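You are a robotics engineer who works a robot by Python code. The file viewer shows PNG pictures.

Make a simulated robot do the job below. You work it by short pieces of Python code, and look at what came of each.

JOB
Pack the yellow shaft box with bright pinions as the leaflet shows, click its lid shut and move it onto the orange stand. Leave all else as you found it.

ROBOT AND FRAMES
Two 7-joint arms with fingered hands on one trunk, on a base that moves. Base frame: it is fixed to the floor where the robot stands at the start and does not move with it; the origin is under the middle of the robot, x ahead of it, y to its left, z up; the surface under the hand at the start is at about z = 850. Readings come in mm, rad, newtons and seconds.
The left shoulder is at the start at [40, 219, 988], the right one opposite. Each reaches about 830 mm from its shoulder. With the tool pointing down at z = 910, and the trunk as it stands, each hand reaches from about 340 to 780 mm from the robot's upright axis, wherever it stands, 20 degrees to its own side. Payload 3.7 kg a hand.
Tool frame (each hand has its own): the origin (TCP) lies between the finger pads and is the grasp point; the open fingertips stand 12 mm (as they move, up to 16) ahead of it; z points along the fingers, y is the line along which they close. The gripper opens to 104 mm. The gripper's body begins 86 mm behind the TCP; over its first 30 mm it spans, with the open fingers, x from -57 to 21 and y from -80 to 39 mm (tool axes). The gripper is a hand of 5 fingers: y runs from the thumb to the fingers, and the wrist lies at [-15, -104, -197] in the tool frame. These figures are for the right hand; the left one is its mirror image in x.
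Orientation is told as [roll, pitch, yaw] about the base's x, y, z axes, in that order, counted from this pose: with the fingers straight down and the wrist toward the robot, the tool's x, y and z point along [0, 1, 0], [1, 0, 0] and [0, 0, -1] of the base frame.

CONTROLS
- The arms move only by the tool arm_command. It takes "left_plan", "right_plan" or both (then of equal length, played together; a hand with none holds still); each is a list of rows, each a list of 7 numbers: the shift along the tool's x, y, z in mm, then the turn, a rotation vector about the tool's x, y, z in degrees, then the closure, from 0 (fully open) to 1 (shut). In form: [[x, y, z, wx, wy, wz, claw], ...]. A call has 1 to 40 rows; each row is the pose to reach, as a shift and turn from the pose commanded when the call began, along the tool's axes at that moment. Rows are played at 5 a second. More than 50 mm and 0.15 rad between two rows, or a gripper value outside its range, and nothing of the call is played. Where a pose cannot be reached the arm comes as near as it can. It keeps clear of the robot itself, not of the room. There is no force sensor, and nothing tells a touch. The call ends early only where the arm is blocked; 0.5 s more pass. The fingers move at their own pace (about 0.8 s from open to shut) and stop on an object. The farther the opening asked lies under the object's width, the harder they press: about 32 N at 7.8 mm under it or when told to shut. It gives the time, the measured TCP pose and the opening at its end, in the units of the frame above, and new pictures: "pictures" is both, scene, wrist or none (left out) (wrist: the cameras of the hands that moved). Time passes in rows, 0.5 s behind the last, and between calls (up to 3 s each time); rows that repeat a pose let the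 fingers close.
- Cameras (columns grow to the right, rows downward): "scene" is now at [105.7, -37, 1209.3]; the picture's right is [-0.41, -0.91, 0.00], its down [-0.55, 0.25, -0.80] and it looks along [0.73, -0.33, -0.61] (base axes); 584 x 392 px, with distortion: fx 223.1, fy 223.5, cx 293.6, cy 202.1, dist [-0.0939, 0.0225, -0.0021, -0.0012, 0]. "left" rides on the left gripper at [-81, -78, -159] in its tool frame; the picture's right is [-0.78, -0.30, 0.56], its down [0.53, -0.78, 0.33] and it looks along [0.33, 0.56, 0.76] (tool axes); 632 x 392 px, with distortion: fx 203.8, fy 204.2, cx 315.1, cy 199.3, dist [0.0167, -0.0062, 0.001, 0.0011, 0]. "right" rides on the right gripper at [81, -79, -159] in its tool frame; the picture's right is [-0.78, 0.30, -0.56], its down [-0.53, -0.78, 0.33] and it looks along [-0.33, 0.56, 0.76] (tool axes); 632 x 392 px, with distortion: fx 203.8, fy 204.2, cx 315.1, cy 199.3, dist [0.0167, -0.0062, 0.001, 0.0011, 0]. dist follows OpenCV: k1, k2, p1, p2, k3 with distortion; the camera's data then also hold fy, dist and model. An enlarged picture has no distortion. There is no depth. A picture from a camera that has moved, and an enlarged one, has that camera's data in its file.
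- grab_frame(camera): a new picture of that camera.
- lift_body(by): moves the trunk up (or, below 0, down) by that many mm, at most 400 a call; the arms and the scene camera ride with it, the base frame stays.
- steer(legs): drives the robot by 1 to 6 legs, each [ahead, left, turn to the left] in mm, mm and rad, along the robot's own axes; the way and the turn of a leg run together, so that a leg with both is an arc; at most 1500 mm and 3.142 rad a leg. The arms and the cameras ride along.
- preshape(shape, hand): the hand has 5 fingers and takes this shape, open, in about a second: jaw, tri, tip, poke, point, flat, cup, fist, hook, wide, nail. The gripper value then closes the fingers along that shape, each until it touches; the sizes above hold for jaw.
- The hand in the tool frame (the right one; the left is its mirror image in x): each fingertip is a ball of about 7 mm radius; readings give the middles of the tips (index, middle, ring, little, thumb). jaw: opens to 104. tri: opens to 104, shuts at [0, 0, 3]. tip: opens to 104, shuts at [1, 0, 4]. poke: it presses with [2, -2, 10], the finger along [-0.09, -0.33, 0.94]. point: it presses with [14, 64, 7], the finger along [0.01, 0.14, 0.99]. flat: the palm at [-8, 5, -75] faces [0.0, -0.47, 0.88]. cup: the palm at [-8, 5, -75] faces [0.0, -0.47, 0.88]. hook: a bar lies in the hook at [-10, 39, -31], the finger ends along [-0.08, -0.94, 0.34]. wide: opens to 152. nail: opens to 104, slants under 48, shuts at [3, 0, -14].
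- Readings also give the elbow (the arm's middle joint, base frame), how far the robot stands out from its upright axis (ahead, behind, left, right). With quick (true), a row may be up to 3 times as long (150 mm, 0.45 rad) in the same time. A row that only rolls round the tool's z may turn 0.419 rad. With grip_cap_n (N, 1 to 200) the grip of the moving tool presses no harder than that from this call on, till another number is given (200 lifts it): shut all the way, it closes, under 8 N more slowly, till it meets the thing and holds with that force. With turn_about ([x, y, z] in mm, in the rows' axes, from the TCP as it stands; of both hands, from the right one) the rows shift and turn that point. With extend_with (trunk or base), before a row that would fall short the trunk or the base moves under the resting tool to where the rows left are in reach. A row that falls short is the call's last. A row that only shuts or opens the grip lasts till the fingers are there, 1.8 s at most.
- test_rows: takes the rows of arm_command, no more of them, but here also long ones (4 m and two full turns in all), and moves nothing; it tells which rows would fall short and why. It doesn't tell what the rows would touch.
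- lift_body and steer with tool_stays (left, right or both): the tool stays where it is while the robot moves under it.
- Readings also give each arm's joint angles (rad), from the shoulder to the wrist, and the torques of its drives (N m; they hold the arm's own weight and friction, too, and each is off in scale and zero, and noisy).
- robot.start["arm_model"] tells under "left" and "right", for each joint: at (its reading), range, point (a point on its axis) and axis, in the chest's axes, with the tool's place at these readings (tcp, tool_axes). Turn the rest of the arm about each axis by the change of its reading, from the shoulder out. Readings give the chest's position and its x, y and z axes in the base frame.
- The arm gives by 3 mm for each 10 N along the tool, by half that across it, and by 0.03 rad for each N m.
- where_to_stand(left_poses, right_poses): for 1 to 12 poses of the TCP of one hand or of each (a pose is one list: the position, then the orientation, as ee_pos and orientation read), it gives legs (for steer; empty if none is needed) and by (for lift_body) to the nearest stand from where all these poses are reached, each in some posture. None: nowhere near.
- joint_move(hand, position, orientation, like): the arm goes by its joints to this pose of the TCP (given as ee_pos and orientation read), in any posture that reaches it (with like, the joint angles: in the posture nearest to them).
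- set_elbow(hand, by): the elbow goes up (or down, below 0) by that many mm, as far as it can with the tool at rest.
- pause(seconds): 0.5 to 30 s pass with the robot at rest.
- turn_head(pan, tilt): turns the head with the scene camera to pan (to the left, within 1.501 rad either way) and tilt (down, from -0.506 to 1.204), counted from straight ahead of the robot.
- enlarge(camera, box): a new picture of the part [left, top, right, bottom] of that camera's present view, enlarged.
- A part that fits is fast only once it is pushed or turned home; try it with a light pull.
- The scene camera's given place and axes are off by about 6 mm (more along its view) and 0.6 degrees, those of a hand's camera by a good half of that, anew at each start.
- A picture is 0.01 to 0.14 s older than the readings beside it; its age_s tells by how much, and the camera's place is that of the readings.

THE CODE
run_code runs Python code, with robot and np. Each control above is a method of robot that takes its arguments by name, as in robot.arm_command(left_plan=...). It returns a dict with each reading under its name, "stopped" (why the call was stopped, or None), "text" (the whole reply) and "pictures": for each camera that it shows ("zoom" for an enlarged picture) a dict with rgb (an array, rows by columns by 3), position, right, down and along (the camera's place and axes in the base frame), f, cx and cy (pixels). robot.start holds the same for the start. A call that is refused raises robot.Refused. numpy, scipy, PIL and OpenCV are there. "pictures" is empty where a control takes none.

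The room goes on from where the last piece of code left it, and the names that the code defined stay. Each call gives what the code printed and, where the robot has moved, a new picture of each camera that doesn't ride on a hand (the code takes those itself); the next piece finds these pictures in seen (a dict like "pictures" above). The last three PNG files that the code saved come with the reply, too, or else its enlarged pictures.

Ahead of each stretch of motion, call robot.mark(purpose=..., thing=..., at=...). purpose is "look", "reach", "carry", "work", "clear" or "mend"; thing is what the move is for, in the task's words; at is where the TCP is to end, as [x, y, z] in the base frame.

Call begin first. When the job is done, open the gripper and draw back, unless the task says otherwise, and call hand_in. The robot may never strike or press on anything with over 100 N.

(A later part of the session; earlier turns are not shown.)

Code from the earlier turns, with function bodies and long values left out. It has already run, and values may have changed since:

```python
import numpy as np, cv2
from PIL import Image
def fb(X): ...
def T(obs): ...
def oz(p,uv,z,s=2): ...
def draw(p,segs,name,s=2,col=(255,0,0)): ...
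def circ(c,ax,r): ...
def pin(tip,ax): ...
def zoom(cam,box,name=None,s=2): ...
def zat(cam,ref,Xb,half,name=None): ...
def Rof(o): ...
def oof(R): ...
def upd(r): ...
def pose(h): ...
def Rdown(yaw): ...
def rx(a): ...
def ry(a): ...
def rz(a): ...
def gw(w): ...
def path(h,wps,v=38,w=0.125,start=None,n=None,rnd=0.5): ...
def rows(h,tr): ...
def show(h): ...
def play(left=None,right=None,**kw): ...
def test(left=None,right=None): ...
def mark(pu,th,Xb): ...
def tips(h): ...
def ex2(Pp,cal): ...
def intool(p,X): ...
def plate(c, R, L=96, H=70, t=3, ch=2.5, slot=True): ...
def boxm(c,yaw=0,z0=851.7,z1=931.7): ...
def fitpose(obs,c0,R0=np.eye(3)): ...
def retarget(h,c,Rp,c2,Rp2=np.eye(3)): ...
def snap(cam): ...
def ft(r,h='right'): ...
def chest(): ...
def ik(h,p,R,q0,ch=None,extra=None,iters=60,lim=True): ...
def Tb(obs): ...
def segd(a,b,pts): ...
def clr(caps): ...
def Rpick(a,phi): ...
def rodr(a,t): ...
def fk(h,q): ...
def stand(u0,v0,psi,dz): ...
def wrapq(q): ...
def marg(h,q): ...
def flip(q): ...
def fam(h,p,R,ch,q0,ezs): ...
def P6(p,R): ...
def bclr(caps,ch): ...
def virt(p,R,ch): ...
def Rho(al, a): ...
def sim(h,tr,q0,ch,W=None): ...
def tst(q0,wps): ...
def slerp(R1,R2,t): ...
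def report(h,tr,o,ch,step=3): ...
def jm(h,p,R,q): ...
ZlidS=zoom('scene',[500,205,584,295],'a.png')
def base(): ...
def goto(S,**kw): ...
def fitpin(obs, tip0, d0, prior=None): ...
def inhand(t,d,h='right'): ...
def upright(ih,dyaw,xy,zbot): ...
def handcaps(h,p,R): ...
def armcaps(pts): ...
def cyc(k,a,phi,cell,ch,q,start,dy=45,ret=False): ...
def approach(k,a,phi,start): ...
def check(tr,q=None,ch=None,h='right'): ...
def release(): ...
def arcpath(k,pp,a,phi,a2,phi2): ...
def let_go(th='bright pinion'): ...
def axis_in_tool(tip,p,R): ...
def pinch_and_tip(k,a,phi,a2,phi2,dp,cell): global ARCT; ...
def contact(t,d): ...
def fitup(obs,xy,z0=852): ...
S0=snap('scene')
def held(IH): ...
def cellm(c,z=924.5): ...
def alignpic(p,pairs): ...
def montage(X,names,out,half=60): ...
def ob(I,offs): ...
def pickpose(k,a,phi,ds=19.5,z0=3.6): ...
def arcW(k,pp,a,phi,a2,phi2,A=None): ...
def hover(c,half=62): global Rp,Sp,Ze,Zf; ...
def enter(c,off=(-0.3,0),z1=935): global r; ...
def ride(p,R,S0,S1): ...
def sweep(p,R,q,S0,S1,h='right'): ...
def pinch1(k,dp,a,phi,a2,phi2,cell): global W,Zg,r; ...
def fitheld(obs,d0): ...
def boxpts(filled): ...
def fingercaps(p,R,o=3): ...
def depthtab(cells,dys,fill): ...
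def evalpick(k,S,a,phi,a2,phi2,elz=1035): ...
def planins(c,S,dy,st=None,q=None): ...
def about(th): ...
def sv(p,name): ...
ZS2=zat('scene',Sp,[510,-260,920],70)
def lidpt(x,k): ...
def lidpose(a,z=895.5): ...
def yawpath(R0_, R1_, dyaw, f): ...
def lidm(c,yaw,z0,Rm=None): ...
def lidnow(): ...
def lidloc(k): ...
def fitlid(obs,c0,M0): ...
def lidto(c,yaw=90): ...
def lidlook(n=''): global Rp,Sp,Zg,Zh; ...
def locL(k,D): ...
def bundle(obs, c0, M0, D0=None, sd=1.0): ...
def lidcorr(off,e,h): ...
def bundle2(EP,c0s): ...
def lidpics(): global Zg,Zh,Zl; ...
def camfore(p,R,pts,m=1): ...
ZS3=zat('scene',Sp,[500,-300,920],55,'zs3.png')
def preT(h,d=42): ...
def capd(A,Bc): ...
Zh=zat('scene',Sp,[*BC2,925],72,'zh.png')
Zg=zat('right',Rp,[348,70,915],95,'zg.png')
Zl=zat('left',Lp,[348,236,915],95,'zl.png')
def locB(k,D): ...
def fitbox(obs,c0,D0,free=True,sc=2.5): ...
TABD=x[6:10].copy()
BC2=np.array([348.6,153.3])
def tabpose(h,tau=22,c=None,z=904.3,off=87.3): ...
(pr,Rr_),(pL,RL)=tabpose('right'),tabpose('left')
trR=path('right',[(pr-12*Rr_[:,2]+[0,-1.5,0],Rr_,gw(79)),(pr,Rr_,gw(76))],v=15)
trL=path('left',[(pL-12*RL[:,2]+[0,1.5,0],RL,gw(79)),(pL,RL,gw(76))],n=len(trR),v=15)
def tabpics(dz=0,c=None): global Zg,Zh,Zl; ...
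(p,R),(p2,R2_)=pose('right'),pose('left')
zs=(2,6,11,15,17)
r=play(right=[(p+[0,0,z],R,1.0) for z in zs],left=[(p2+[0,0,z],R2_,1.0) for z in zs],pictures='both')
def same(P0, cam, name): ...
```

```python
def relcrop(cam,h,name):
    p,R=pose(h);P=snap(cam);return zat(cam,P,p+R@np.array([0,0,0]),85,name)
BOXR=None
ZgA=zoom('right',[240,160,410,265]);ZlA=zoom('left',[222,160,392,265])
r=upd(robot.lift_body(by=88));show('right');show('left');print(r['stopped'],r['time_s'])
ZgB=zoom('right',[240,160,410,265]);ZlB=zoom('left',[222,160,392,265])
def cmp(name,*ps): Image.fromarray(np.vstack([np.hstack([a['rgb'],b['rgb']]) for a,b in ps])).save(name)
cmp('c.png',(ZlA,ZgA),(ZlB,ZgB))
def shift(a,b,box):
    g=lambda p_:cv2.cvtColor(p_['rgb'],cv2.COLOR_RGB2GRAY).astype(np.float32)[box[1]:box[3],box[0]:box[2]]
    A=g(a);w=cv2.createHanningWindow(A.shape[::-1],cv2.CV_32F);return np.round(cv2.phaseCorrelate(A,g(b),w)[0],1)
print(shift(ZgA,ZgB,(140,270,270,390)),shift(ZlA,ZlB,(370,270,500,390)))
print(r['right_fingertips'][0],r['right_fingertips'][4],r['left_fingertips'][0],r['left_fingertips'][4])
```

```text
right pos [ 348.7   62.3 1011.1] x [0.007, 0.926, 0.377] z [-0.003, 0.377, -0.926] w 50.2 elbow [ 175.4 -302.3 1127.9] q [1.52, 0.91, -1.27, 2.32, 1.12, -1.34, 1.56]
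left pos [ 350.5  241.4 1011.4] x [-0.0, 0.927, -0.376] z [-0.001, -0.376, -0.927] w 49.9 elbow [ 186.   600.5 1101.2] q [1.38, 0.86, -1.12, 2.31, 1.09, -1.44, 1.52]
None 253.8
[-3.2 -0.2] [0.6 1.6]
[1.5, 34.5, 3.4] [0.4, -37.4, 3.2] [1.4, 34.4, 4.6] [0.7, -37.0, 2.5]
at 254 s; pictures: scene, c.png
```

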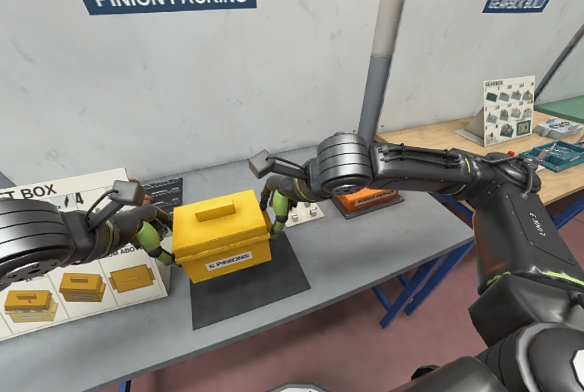

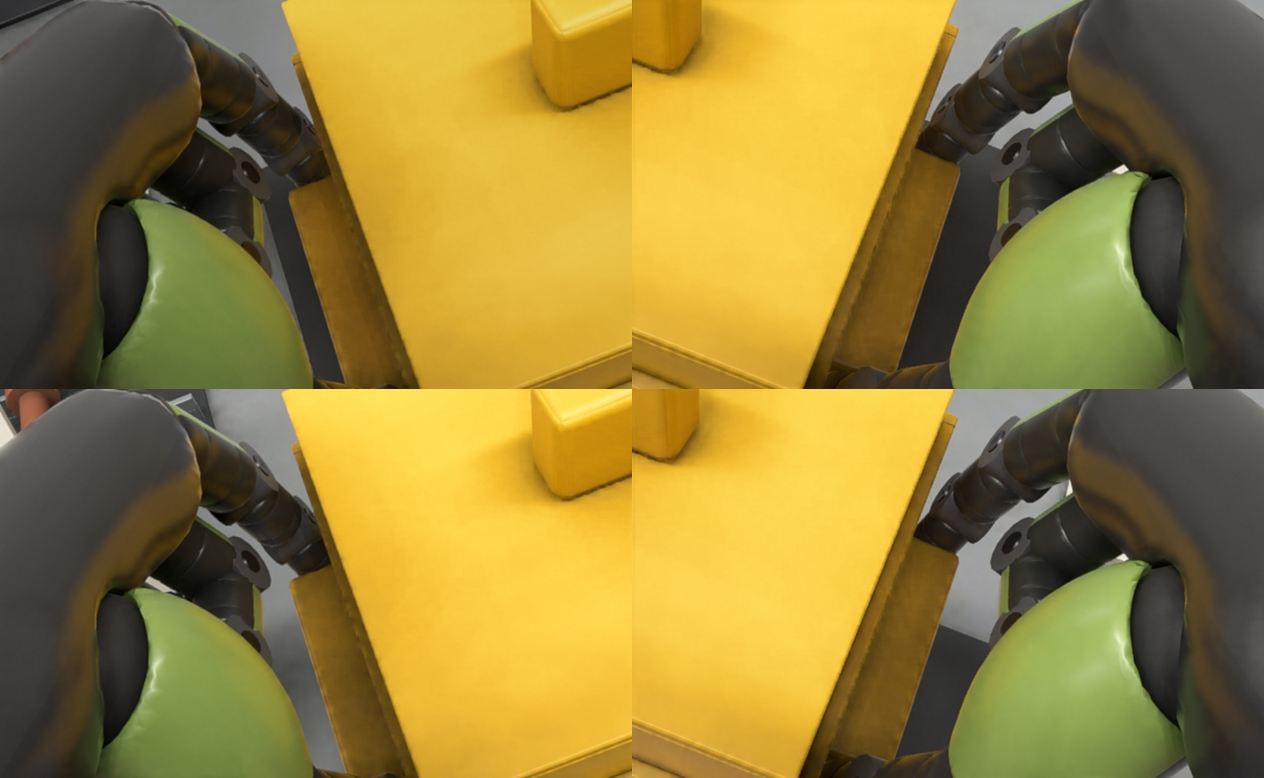

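```python
bc=(pose('right')[0]+pose('left')[0])/2;print(bc,base())
r=goto((-66,base()[1]+(-304.5-bc[1]),0));show('right');show('left')
Sp=r['pictures']['scene']
ZgC=zoom('right',[240,160,410,265]);ZlC=zoom('left',[222,160,392,265]);cmp('c.png',(ZlB,ZgB),(ZlC,ZgC))
print(shift(ZgB,ZgC,(140,270,270,390)),shift(ZlB,ZlC,(370,270,500,390)))
print(r['right_fingertips'][0],r['right_fingertips'][4],r['left_fingertips'][0],r['left_fingertips'][4])
Zh=zat('scene',Sp,[440,-304,960],100,'zh.png')
```

```text
[ 349.6  151.8 1011.2] (np.float64(-75.45400591667509), np.float64(154.2921676272855), np.float64(-0.13571990077791796))
leg [  10.  -456.3] 0.002 -> [ -63.1 -305.8   -0.1] None 257.1
right pos [ 358.7 -394.1 1012.2] x [0.004, 0.925, 0.38] z [-0.005, 0.38, -0.925] w 50.2 elbow [ 185.3 -759.6 1125.3] q [1.52, 0.91, -1.27, 2.31, 1.13, -1.34, 1.56]
left pos [ 360.  -217.5 1013.2] x [-0.001, 0.928, -0.373] z [-0.001, -0.373, -0.928] w 49.9 elbow [ 194.7  146.8 1101.9] q [1.38, 0.86, -1.12, 2.31, 1.09, -1.44, 1.52]
[-0.3 -0.9] [1.1 0.4]
[1.5, 34.5, 3.4] [0.6, -38.4, 3.0] [1.4, 34.4, 4.6] [0.7, -37.0, 2.5]
at 257 s; pictures: scene, c.png, zh.png
```

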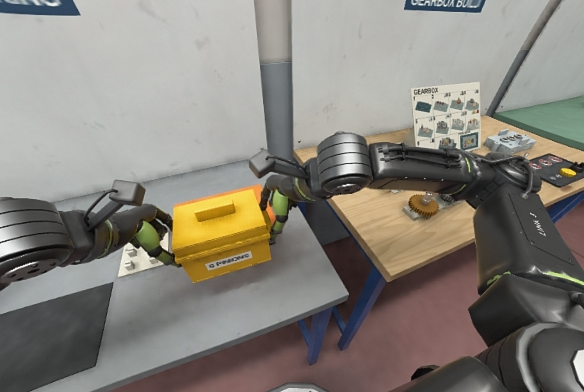

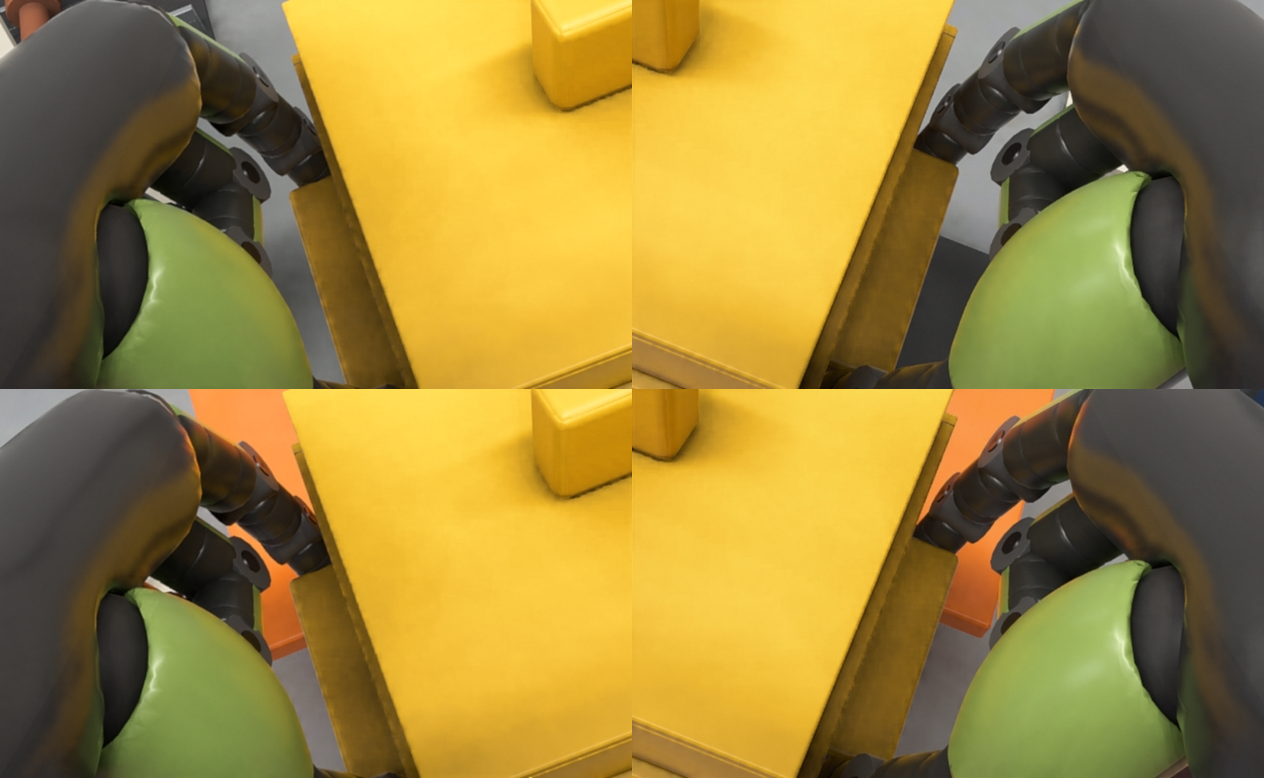

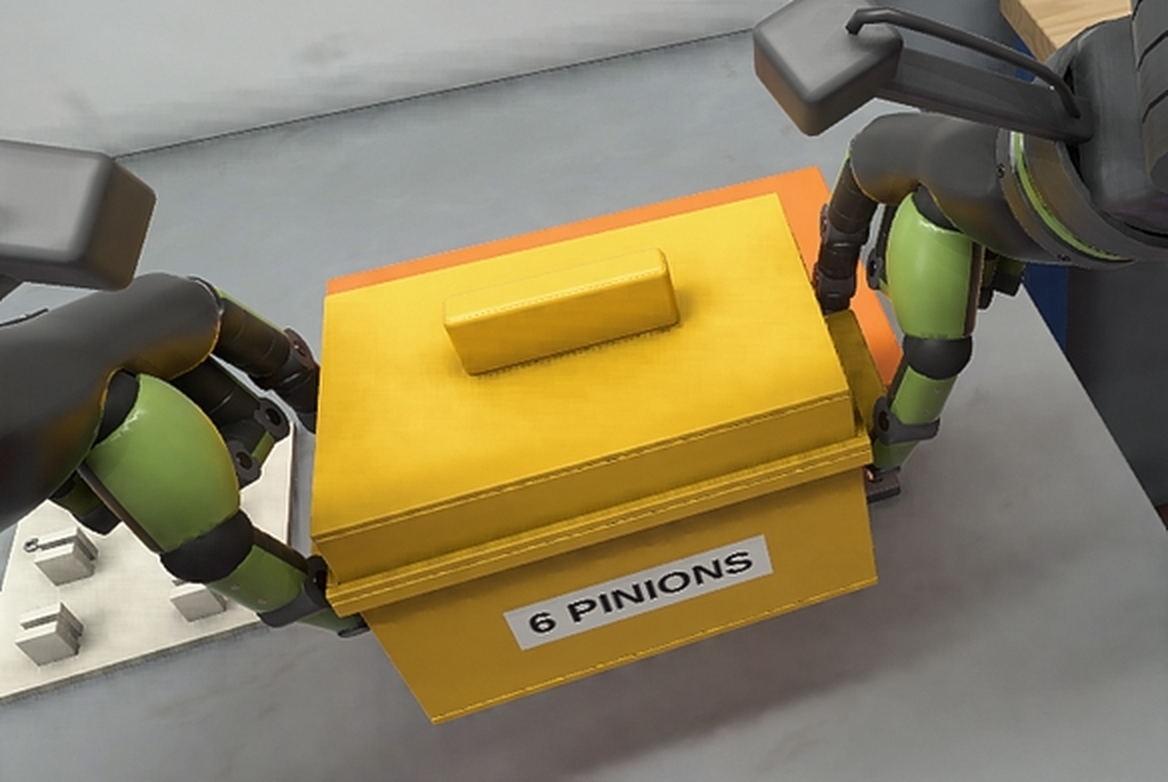

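```python
print(T([(Zh,(328,281)),(ZS3,(80,276)),(ZS2,(225,185)),(ZlidS,(877,603))]),T([(Zh,(817,168)),(S0,(1051,354))]),oz(Zh,(328,281),937.5),oz(Zh,(817,168),937.5))
print(oz(ZlC,(545,545),937.5),oz(ZgC,(712,495),937.5))
(p,R),(p2,R2_)=pose('right'),pose('left');bc=(p+p2)/2
dlt=np.r_[499-bc[0],-304.5-bc[1],0]
trR=path('right',[(p+dlt*[0.75,1,0]+[0,0,2],R,None),(p+dlt+[0,0,-8],R,None)],v=20);trL=[(x[0]-p+p2,R2_,1.0) for x in trR]
check(trR);check(trL,h='left');print(dlt)
r=play(left=trL,right=trR,pictures='both')
print(r['right_fingertips'][0],r['right_fingertips'][4],r['left_fingertips'][0],r['left_fingertips'][4]);print(r['right_joint torques'],r['left_joint torques'])
Zh=zat('scene',r['pictures']['scene'],[499,-304,985],85,'zh.png')
ZgD=zoom('right',[240,160,410,265]);ZlD=zoom('left',[222,160,392,265]);cmp('c.png',(ZlC,ZgC),(ZlD,ZgD))
```

```text
(array([ 581.1, -178. ,  938.7]), [0.1, 0.2, 0.9, 1.0]) (array([ 585. , -426.5,  936.8]), [0.5, 0.5]) [ 582.9 -177.5  937.5] [ 583.2 -426.3  937.5]
[ 409.1 -182.9  937.5] [ 412.7 -428.5  937.5]
n 9 arm 431@8 hand 316@8 err 0.000 marg 0.24 q4min 1.75 elz 1118-1124 tops 279 cf 44 body 174
n 9 arm 244@3 hand 315@8 err 0.000 marg 0.24 q4min 1.75 elz 1094-1099 tops 101 cf -16 body 173
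[139.6   1.3   0. ]
left pos [ 497.1 -215.1 1006. ] x [-0.0, 0.928, -0.373] z [0.001, -0.373, -0.928] w 50.0 elbow [ 230.9  104.9 1091.6] q [1.4, 0.69, -1.15, 1.78, 1.09, -1.27, 1.17]
   err [-2.6  1.1  0.8] [ 0.  -0.1 -0. ]
right pos [ 496.9 -392.8 1005.6] x [0.004, 0.926, 0.377] z [-0.004, 0.377, -0.926] w 50.2 elbow [ 227.1 -714.9 1118.7] q [1.5, 0.72, -1.3, 1.78, 1.15, -1.19, 1.22]
   err [-1.4 -0.   1.4] [-0.2 -0.1 -0.1]
[1.5, 34.5, 3.4] [0.6, -38.4, 3.0] [1.4, 34.4, 4.6] [2.1, -37.0, 2.1]
[24.62, 0.73, 13.79, 1.38, -0.89, 2.4, 0.17] [28.54, 0.71, 15.13, 2.14, -1.29, 2.47, 0.41]
at 260 s; pictures: scene, zh.png, c.png
```

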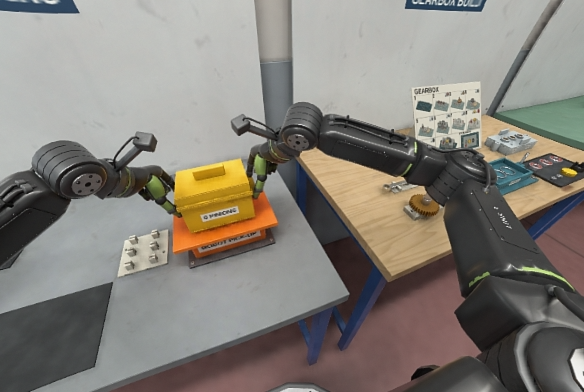

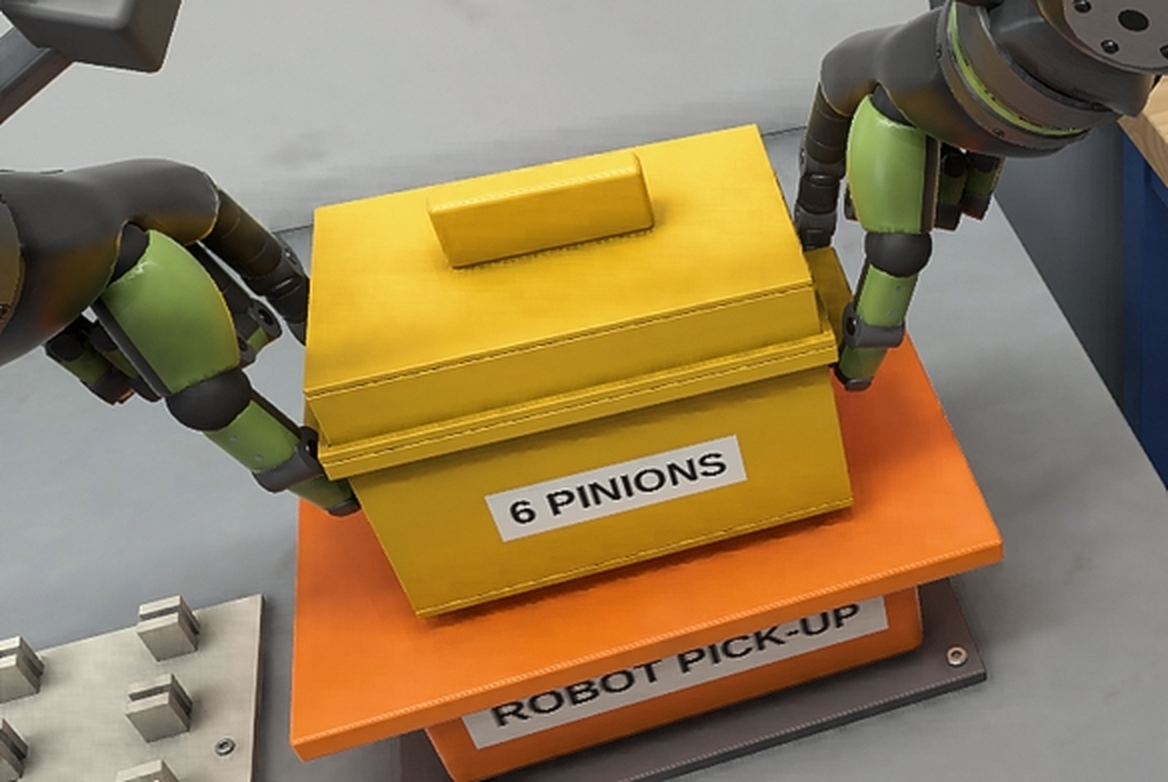

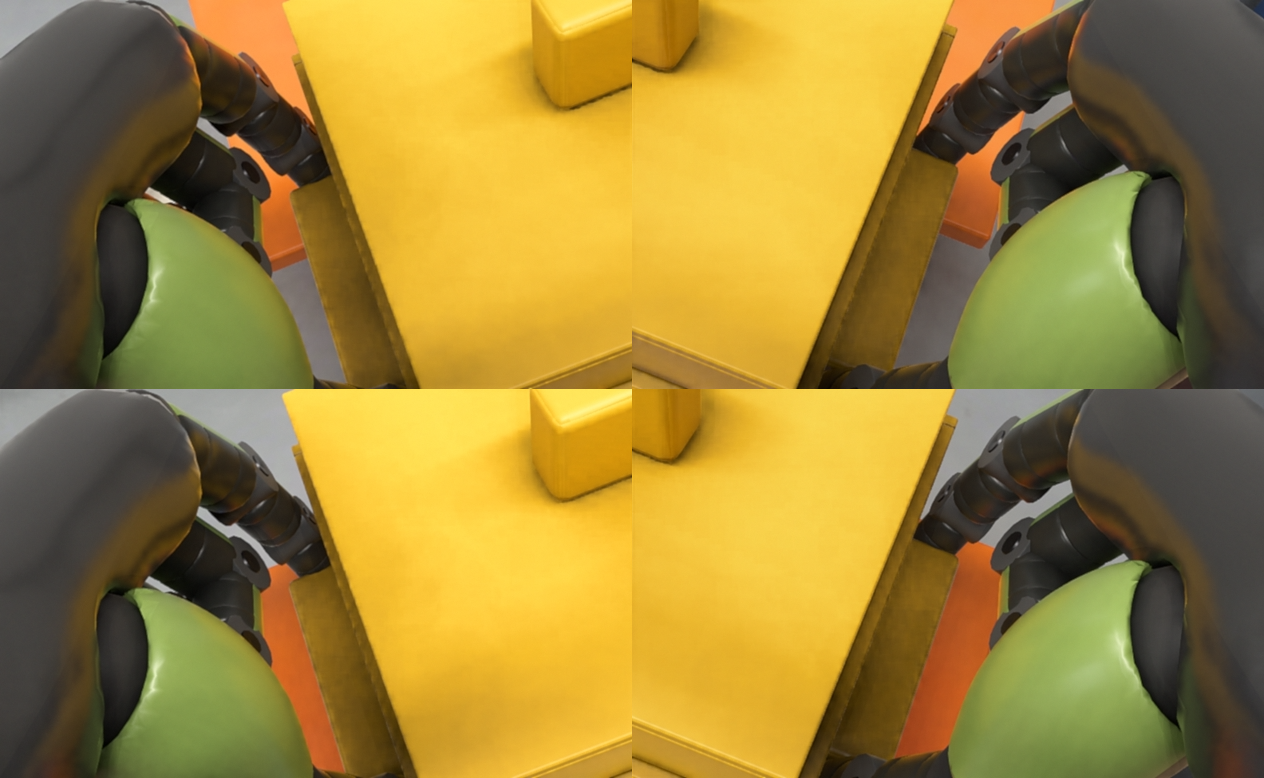

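```python
(p,R),(p2,R2_)=pose('right'),pose('left')
zs=(3,7,10,12,13.5,14.5)
r=play(right=[(p+[min(z/7,1),0,-z],R,1.0) for z in zs],left=[(p2+[min(z/7,1),0,-z],R2_,1.0) for z in zs],pictures='scene')
print(r['right_joint torques'],r['left_joint torques'])
Zh=zat('scene',r['pictures']['scene'],[499,-304,985],85,'zh.png')
```

```text
left pos [ 499.7 -214.6  996.7] x [0.001, 0.927, -0.375] z [0.004, -0.375, -0.927] w 50.2 elbow [ 230.   105.4 1085.3] q [1.37, 0.69, -1.15, 1.78, 1.07, -1.25, 1.17]
   err [1.6 0.5 5.2] [-0.1 -0.2 -0. ]
right pos [ 496.9 -393.8  994.8] x [0.001, 0.925, 0.38] z [-0.001, 0.38, -0.925] w 50.5 elbow [ 224.7 -723.  1113.6] q [1.48, 0.72, -1.3, 1.78, 1.13, -1.16, 1.22]
   err [-1.1 -1.   3.7] [ 0.2 -0.2  0.1]
[18.94, 0.29, 9.28, 1.27, -0.31, 1.15, -0.13] [20.29, 0.91, 9.18, 1.25, -0.83, 1.05, 0.05]
at 261 s; pictures: scene, zh.png
```

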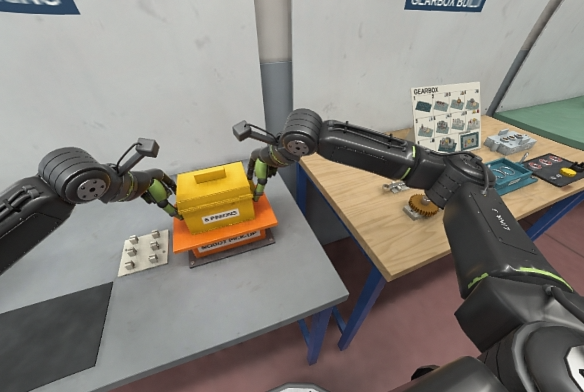

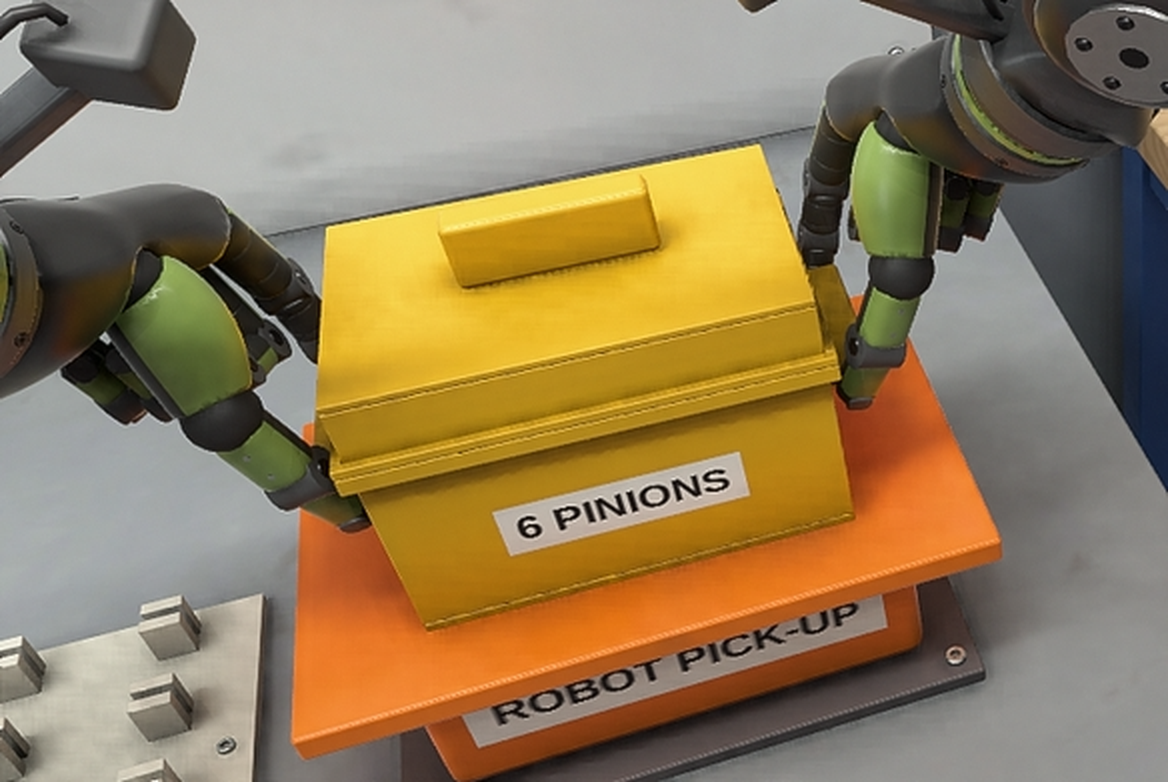

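```python
(p,R),(p2,R2_)=pose('right'),pose('left')
def away(h,p,R,s,n=None):
    st=(p+[0,0,2],R,gw(80))
    return [(p,R,gw(80))]+path(h,[(p+[0,-s*26,24],None,gw(92)),(p+[-35,-s*58,66],None,0.0),(p+[-125,-s*75,95],None,0.0)],start=st,v=28,n=n)
trR=away('right',p,R,1);trL=away('left',p2,R2_,-1,n=len(trR)-1)
check(trR);check(trL,h='left')
mark('clear','yellow shaft box',trR[-1][0])
r=play(left=trL,right=trR,pictures='both')
Sp=r['pictures']['scene'];Zh=zat('scene',Sp,[499,-304,985],70,'zh.png')
Zg=zat('right',r['pictures']['right'],[499,-304,1000],90,'zg.png');Zl=zat('left',r['pictures']['left'],[499,-304,1000],90,'zl.png')
```

```text
n 10 arm 433@1 hand 318@1 err 0.000 marg 0.34 q4min 1.77 elz 1111-1150 tops 273 cf 44 body 207
n 10 arm 242@0 hand 315@1 err 0.000 marg 0.35 q4min 1.76 elz 1087-1130 tops 95 cf -12 body 208
left pos [ 374.5 -141.9 1086.1] x [0.001, 0.928, -0.374] z [0.006, -0.374, -0.928] w 90.3 elbow [ 152.1  181.  1127.9] q [1.46, 1.04, -0.95, 2.18, 1.37, -1.45, 1.23]
   err [-0.2 -2.2 -5.6] [ 0.1 -0.1  0.1]
right pos [ 371.7 -467.7 1087.6] x [0.002, 0.925, 0.381] z [-0.004, 0.381, -0.925] w 92.9 elbow [ 137.6 -792.  1151.6] q [1.59, 1.08, -1.11, 2.18, 1.42, -1.36, 1.24]
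   err [-0.2  1.1 -2.2] [ 0.1  0.2 -0. ]
at 268 s; pictures: scene, zh.png, zg.png, zl.png
```

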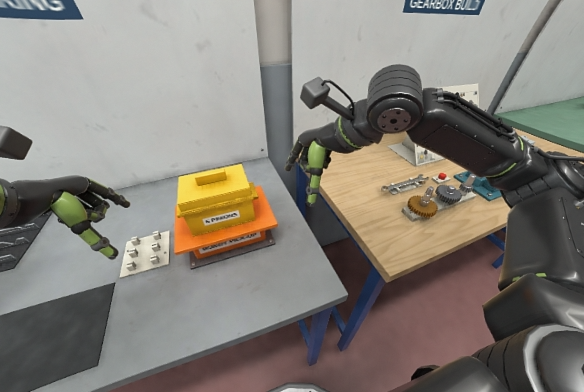

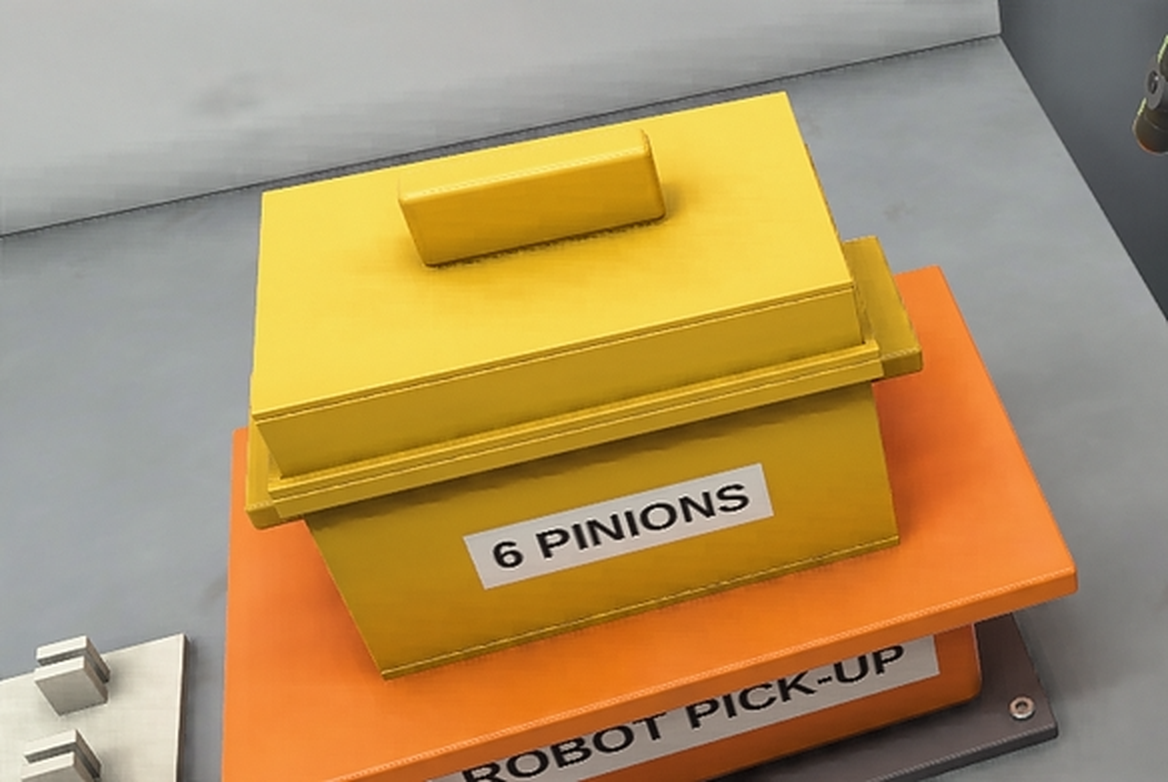

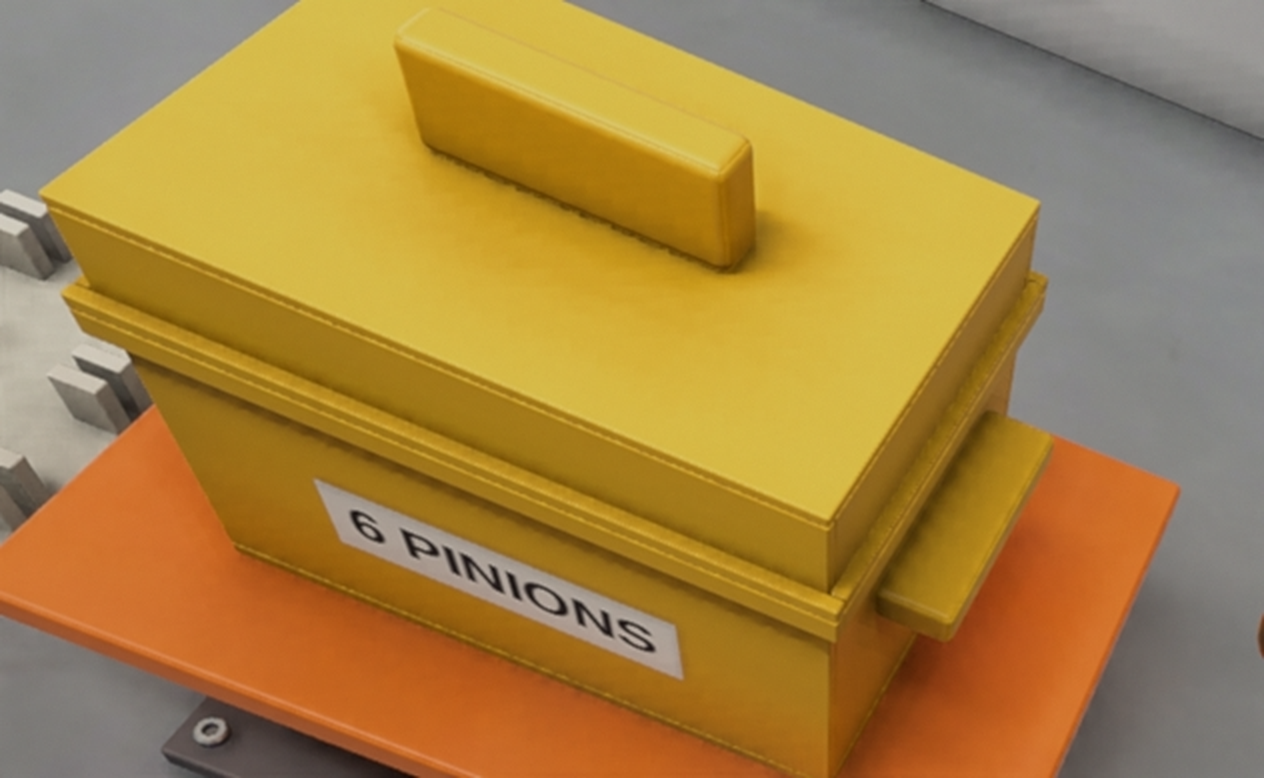

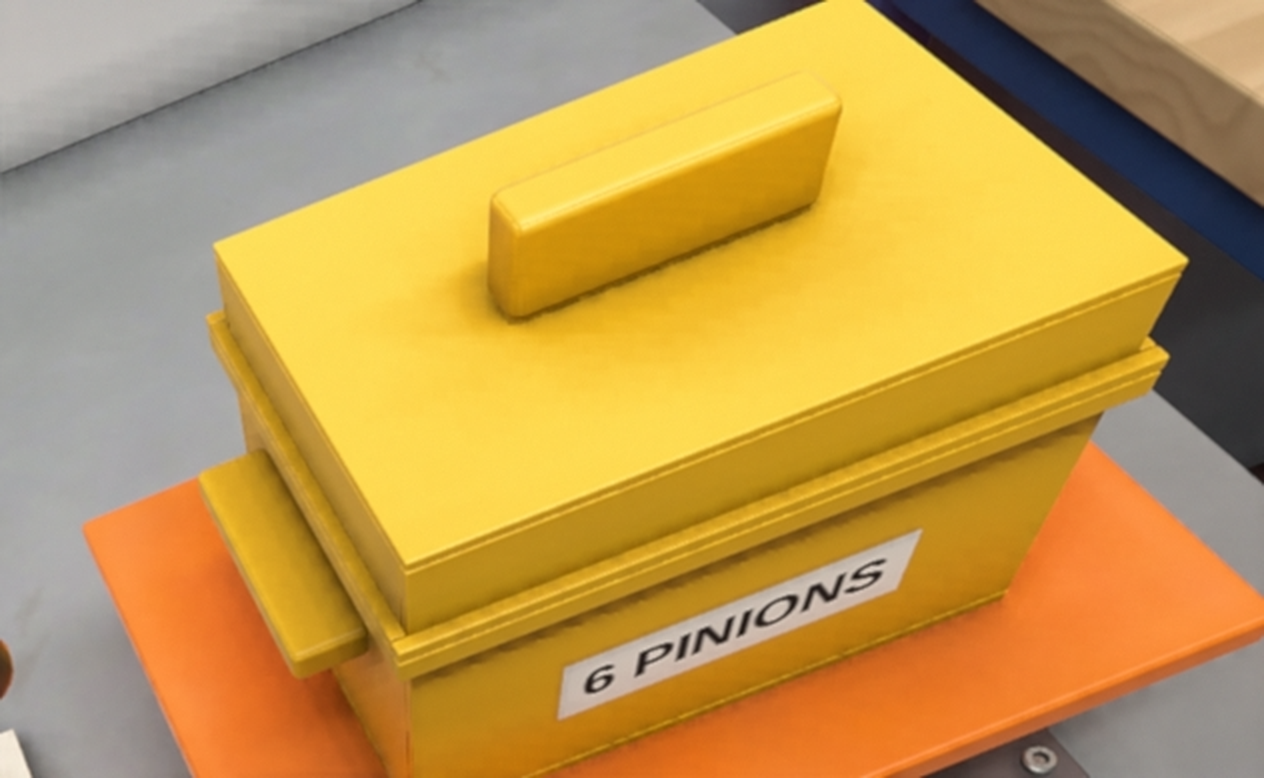

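```python
obs=[(Zh,[((1,-1,'t'),(262,192)),((-1,-1,'t'),(784,92)),((-1,1,'t'),(853,280)),((1,1,'t'),(251,413)),((-1,1,'f'),(883,377)),((1,1,'f'),(279,517)),((-1,1,'b'),(899,544)),((1,1,'b'),(385,680)),((-1,-1,'T'),(877,235)),((-1,1,'B'),(923,371))]),
(Zg,[((1,1,'t'),(40,193)),((-1,1,'t'),(830,520)),((-1,-1,'t'),(1040,203)),((1,1,'s'),(61,293)),((-1,1,'f'),(835,642)),((1,1,'b'),(237,551)),((-1,-1,'T'),(1054,435)),((-1,1,'B'),(947,643))]),
(Zl,[((1,-1,'t'),(213,246)),((1,1,'t'),(408,564)),((-1,1,'t'),(1188,260)),((1,1,'f'),(403,680)),((-1,1,'s'),(1169,356)),((-1,1,'b'),(1003,599)),((1,-1,'T'),(198,476)),((1,1,'B'),(299,679))])]
x=fitbox(obs,np.array([498,-304,938.]),TABD,free=False)
print('stand centre',(499,-303))
```

```text
box bottom centre [498.9, -302.1, 939.6] tilt/yaw [0.27, 0.36, -0.38] tab [31.5, 96.9, 58.1, 49.0] rms 1.3
   scene sees it shifted by [-1.7  0.7  1.2]
   right sees it shifted by [ 0.7  1.5 -1.1]
   left sees it shifted by [ 1.2 -1.9 -1.1]
stand centre (499, -303)
at 268 s; pictures: none, as the robot has not moved
```

Request:
hand_in()

```text
Handed in.
```

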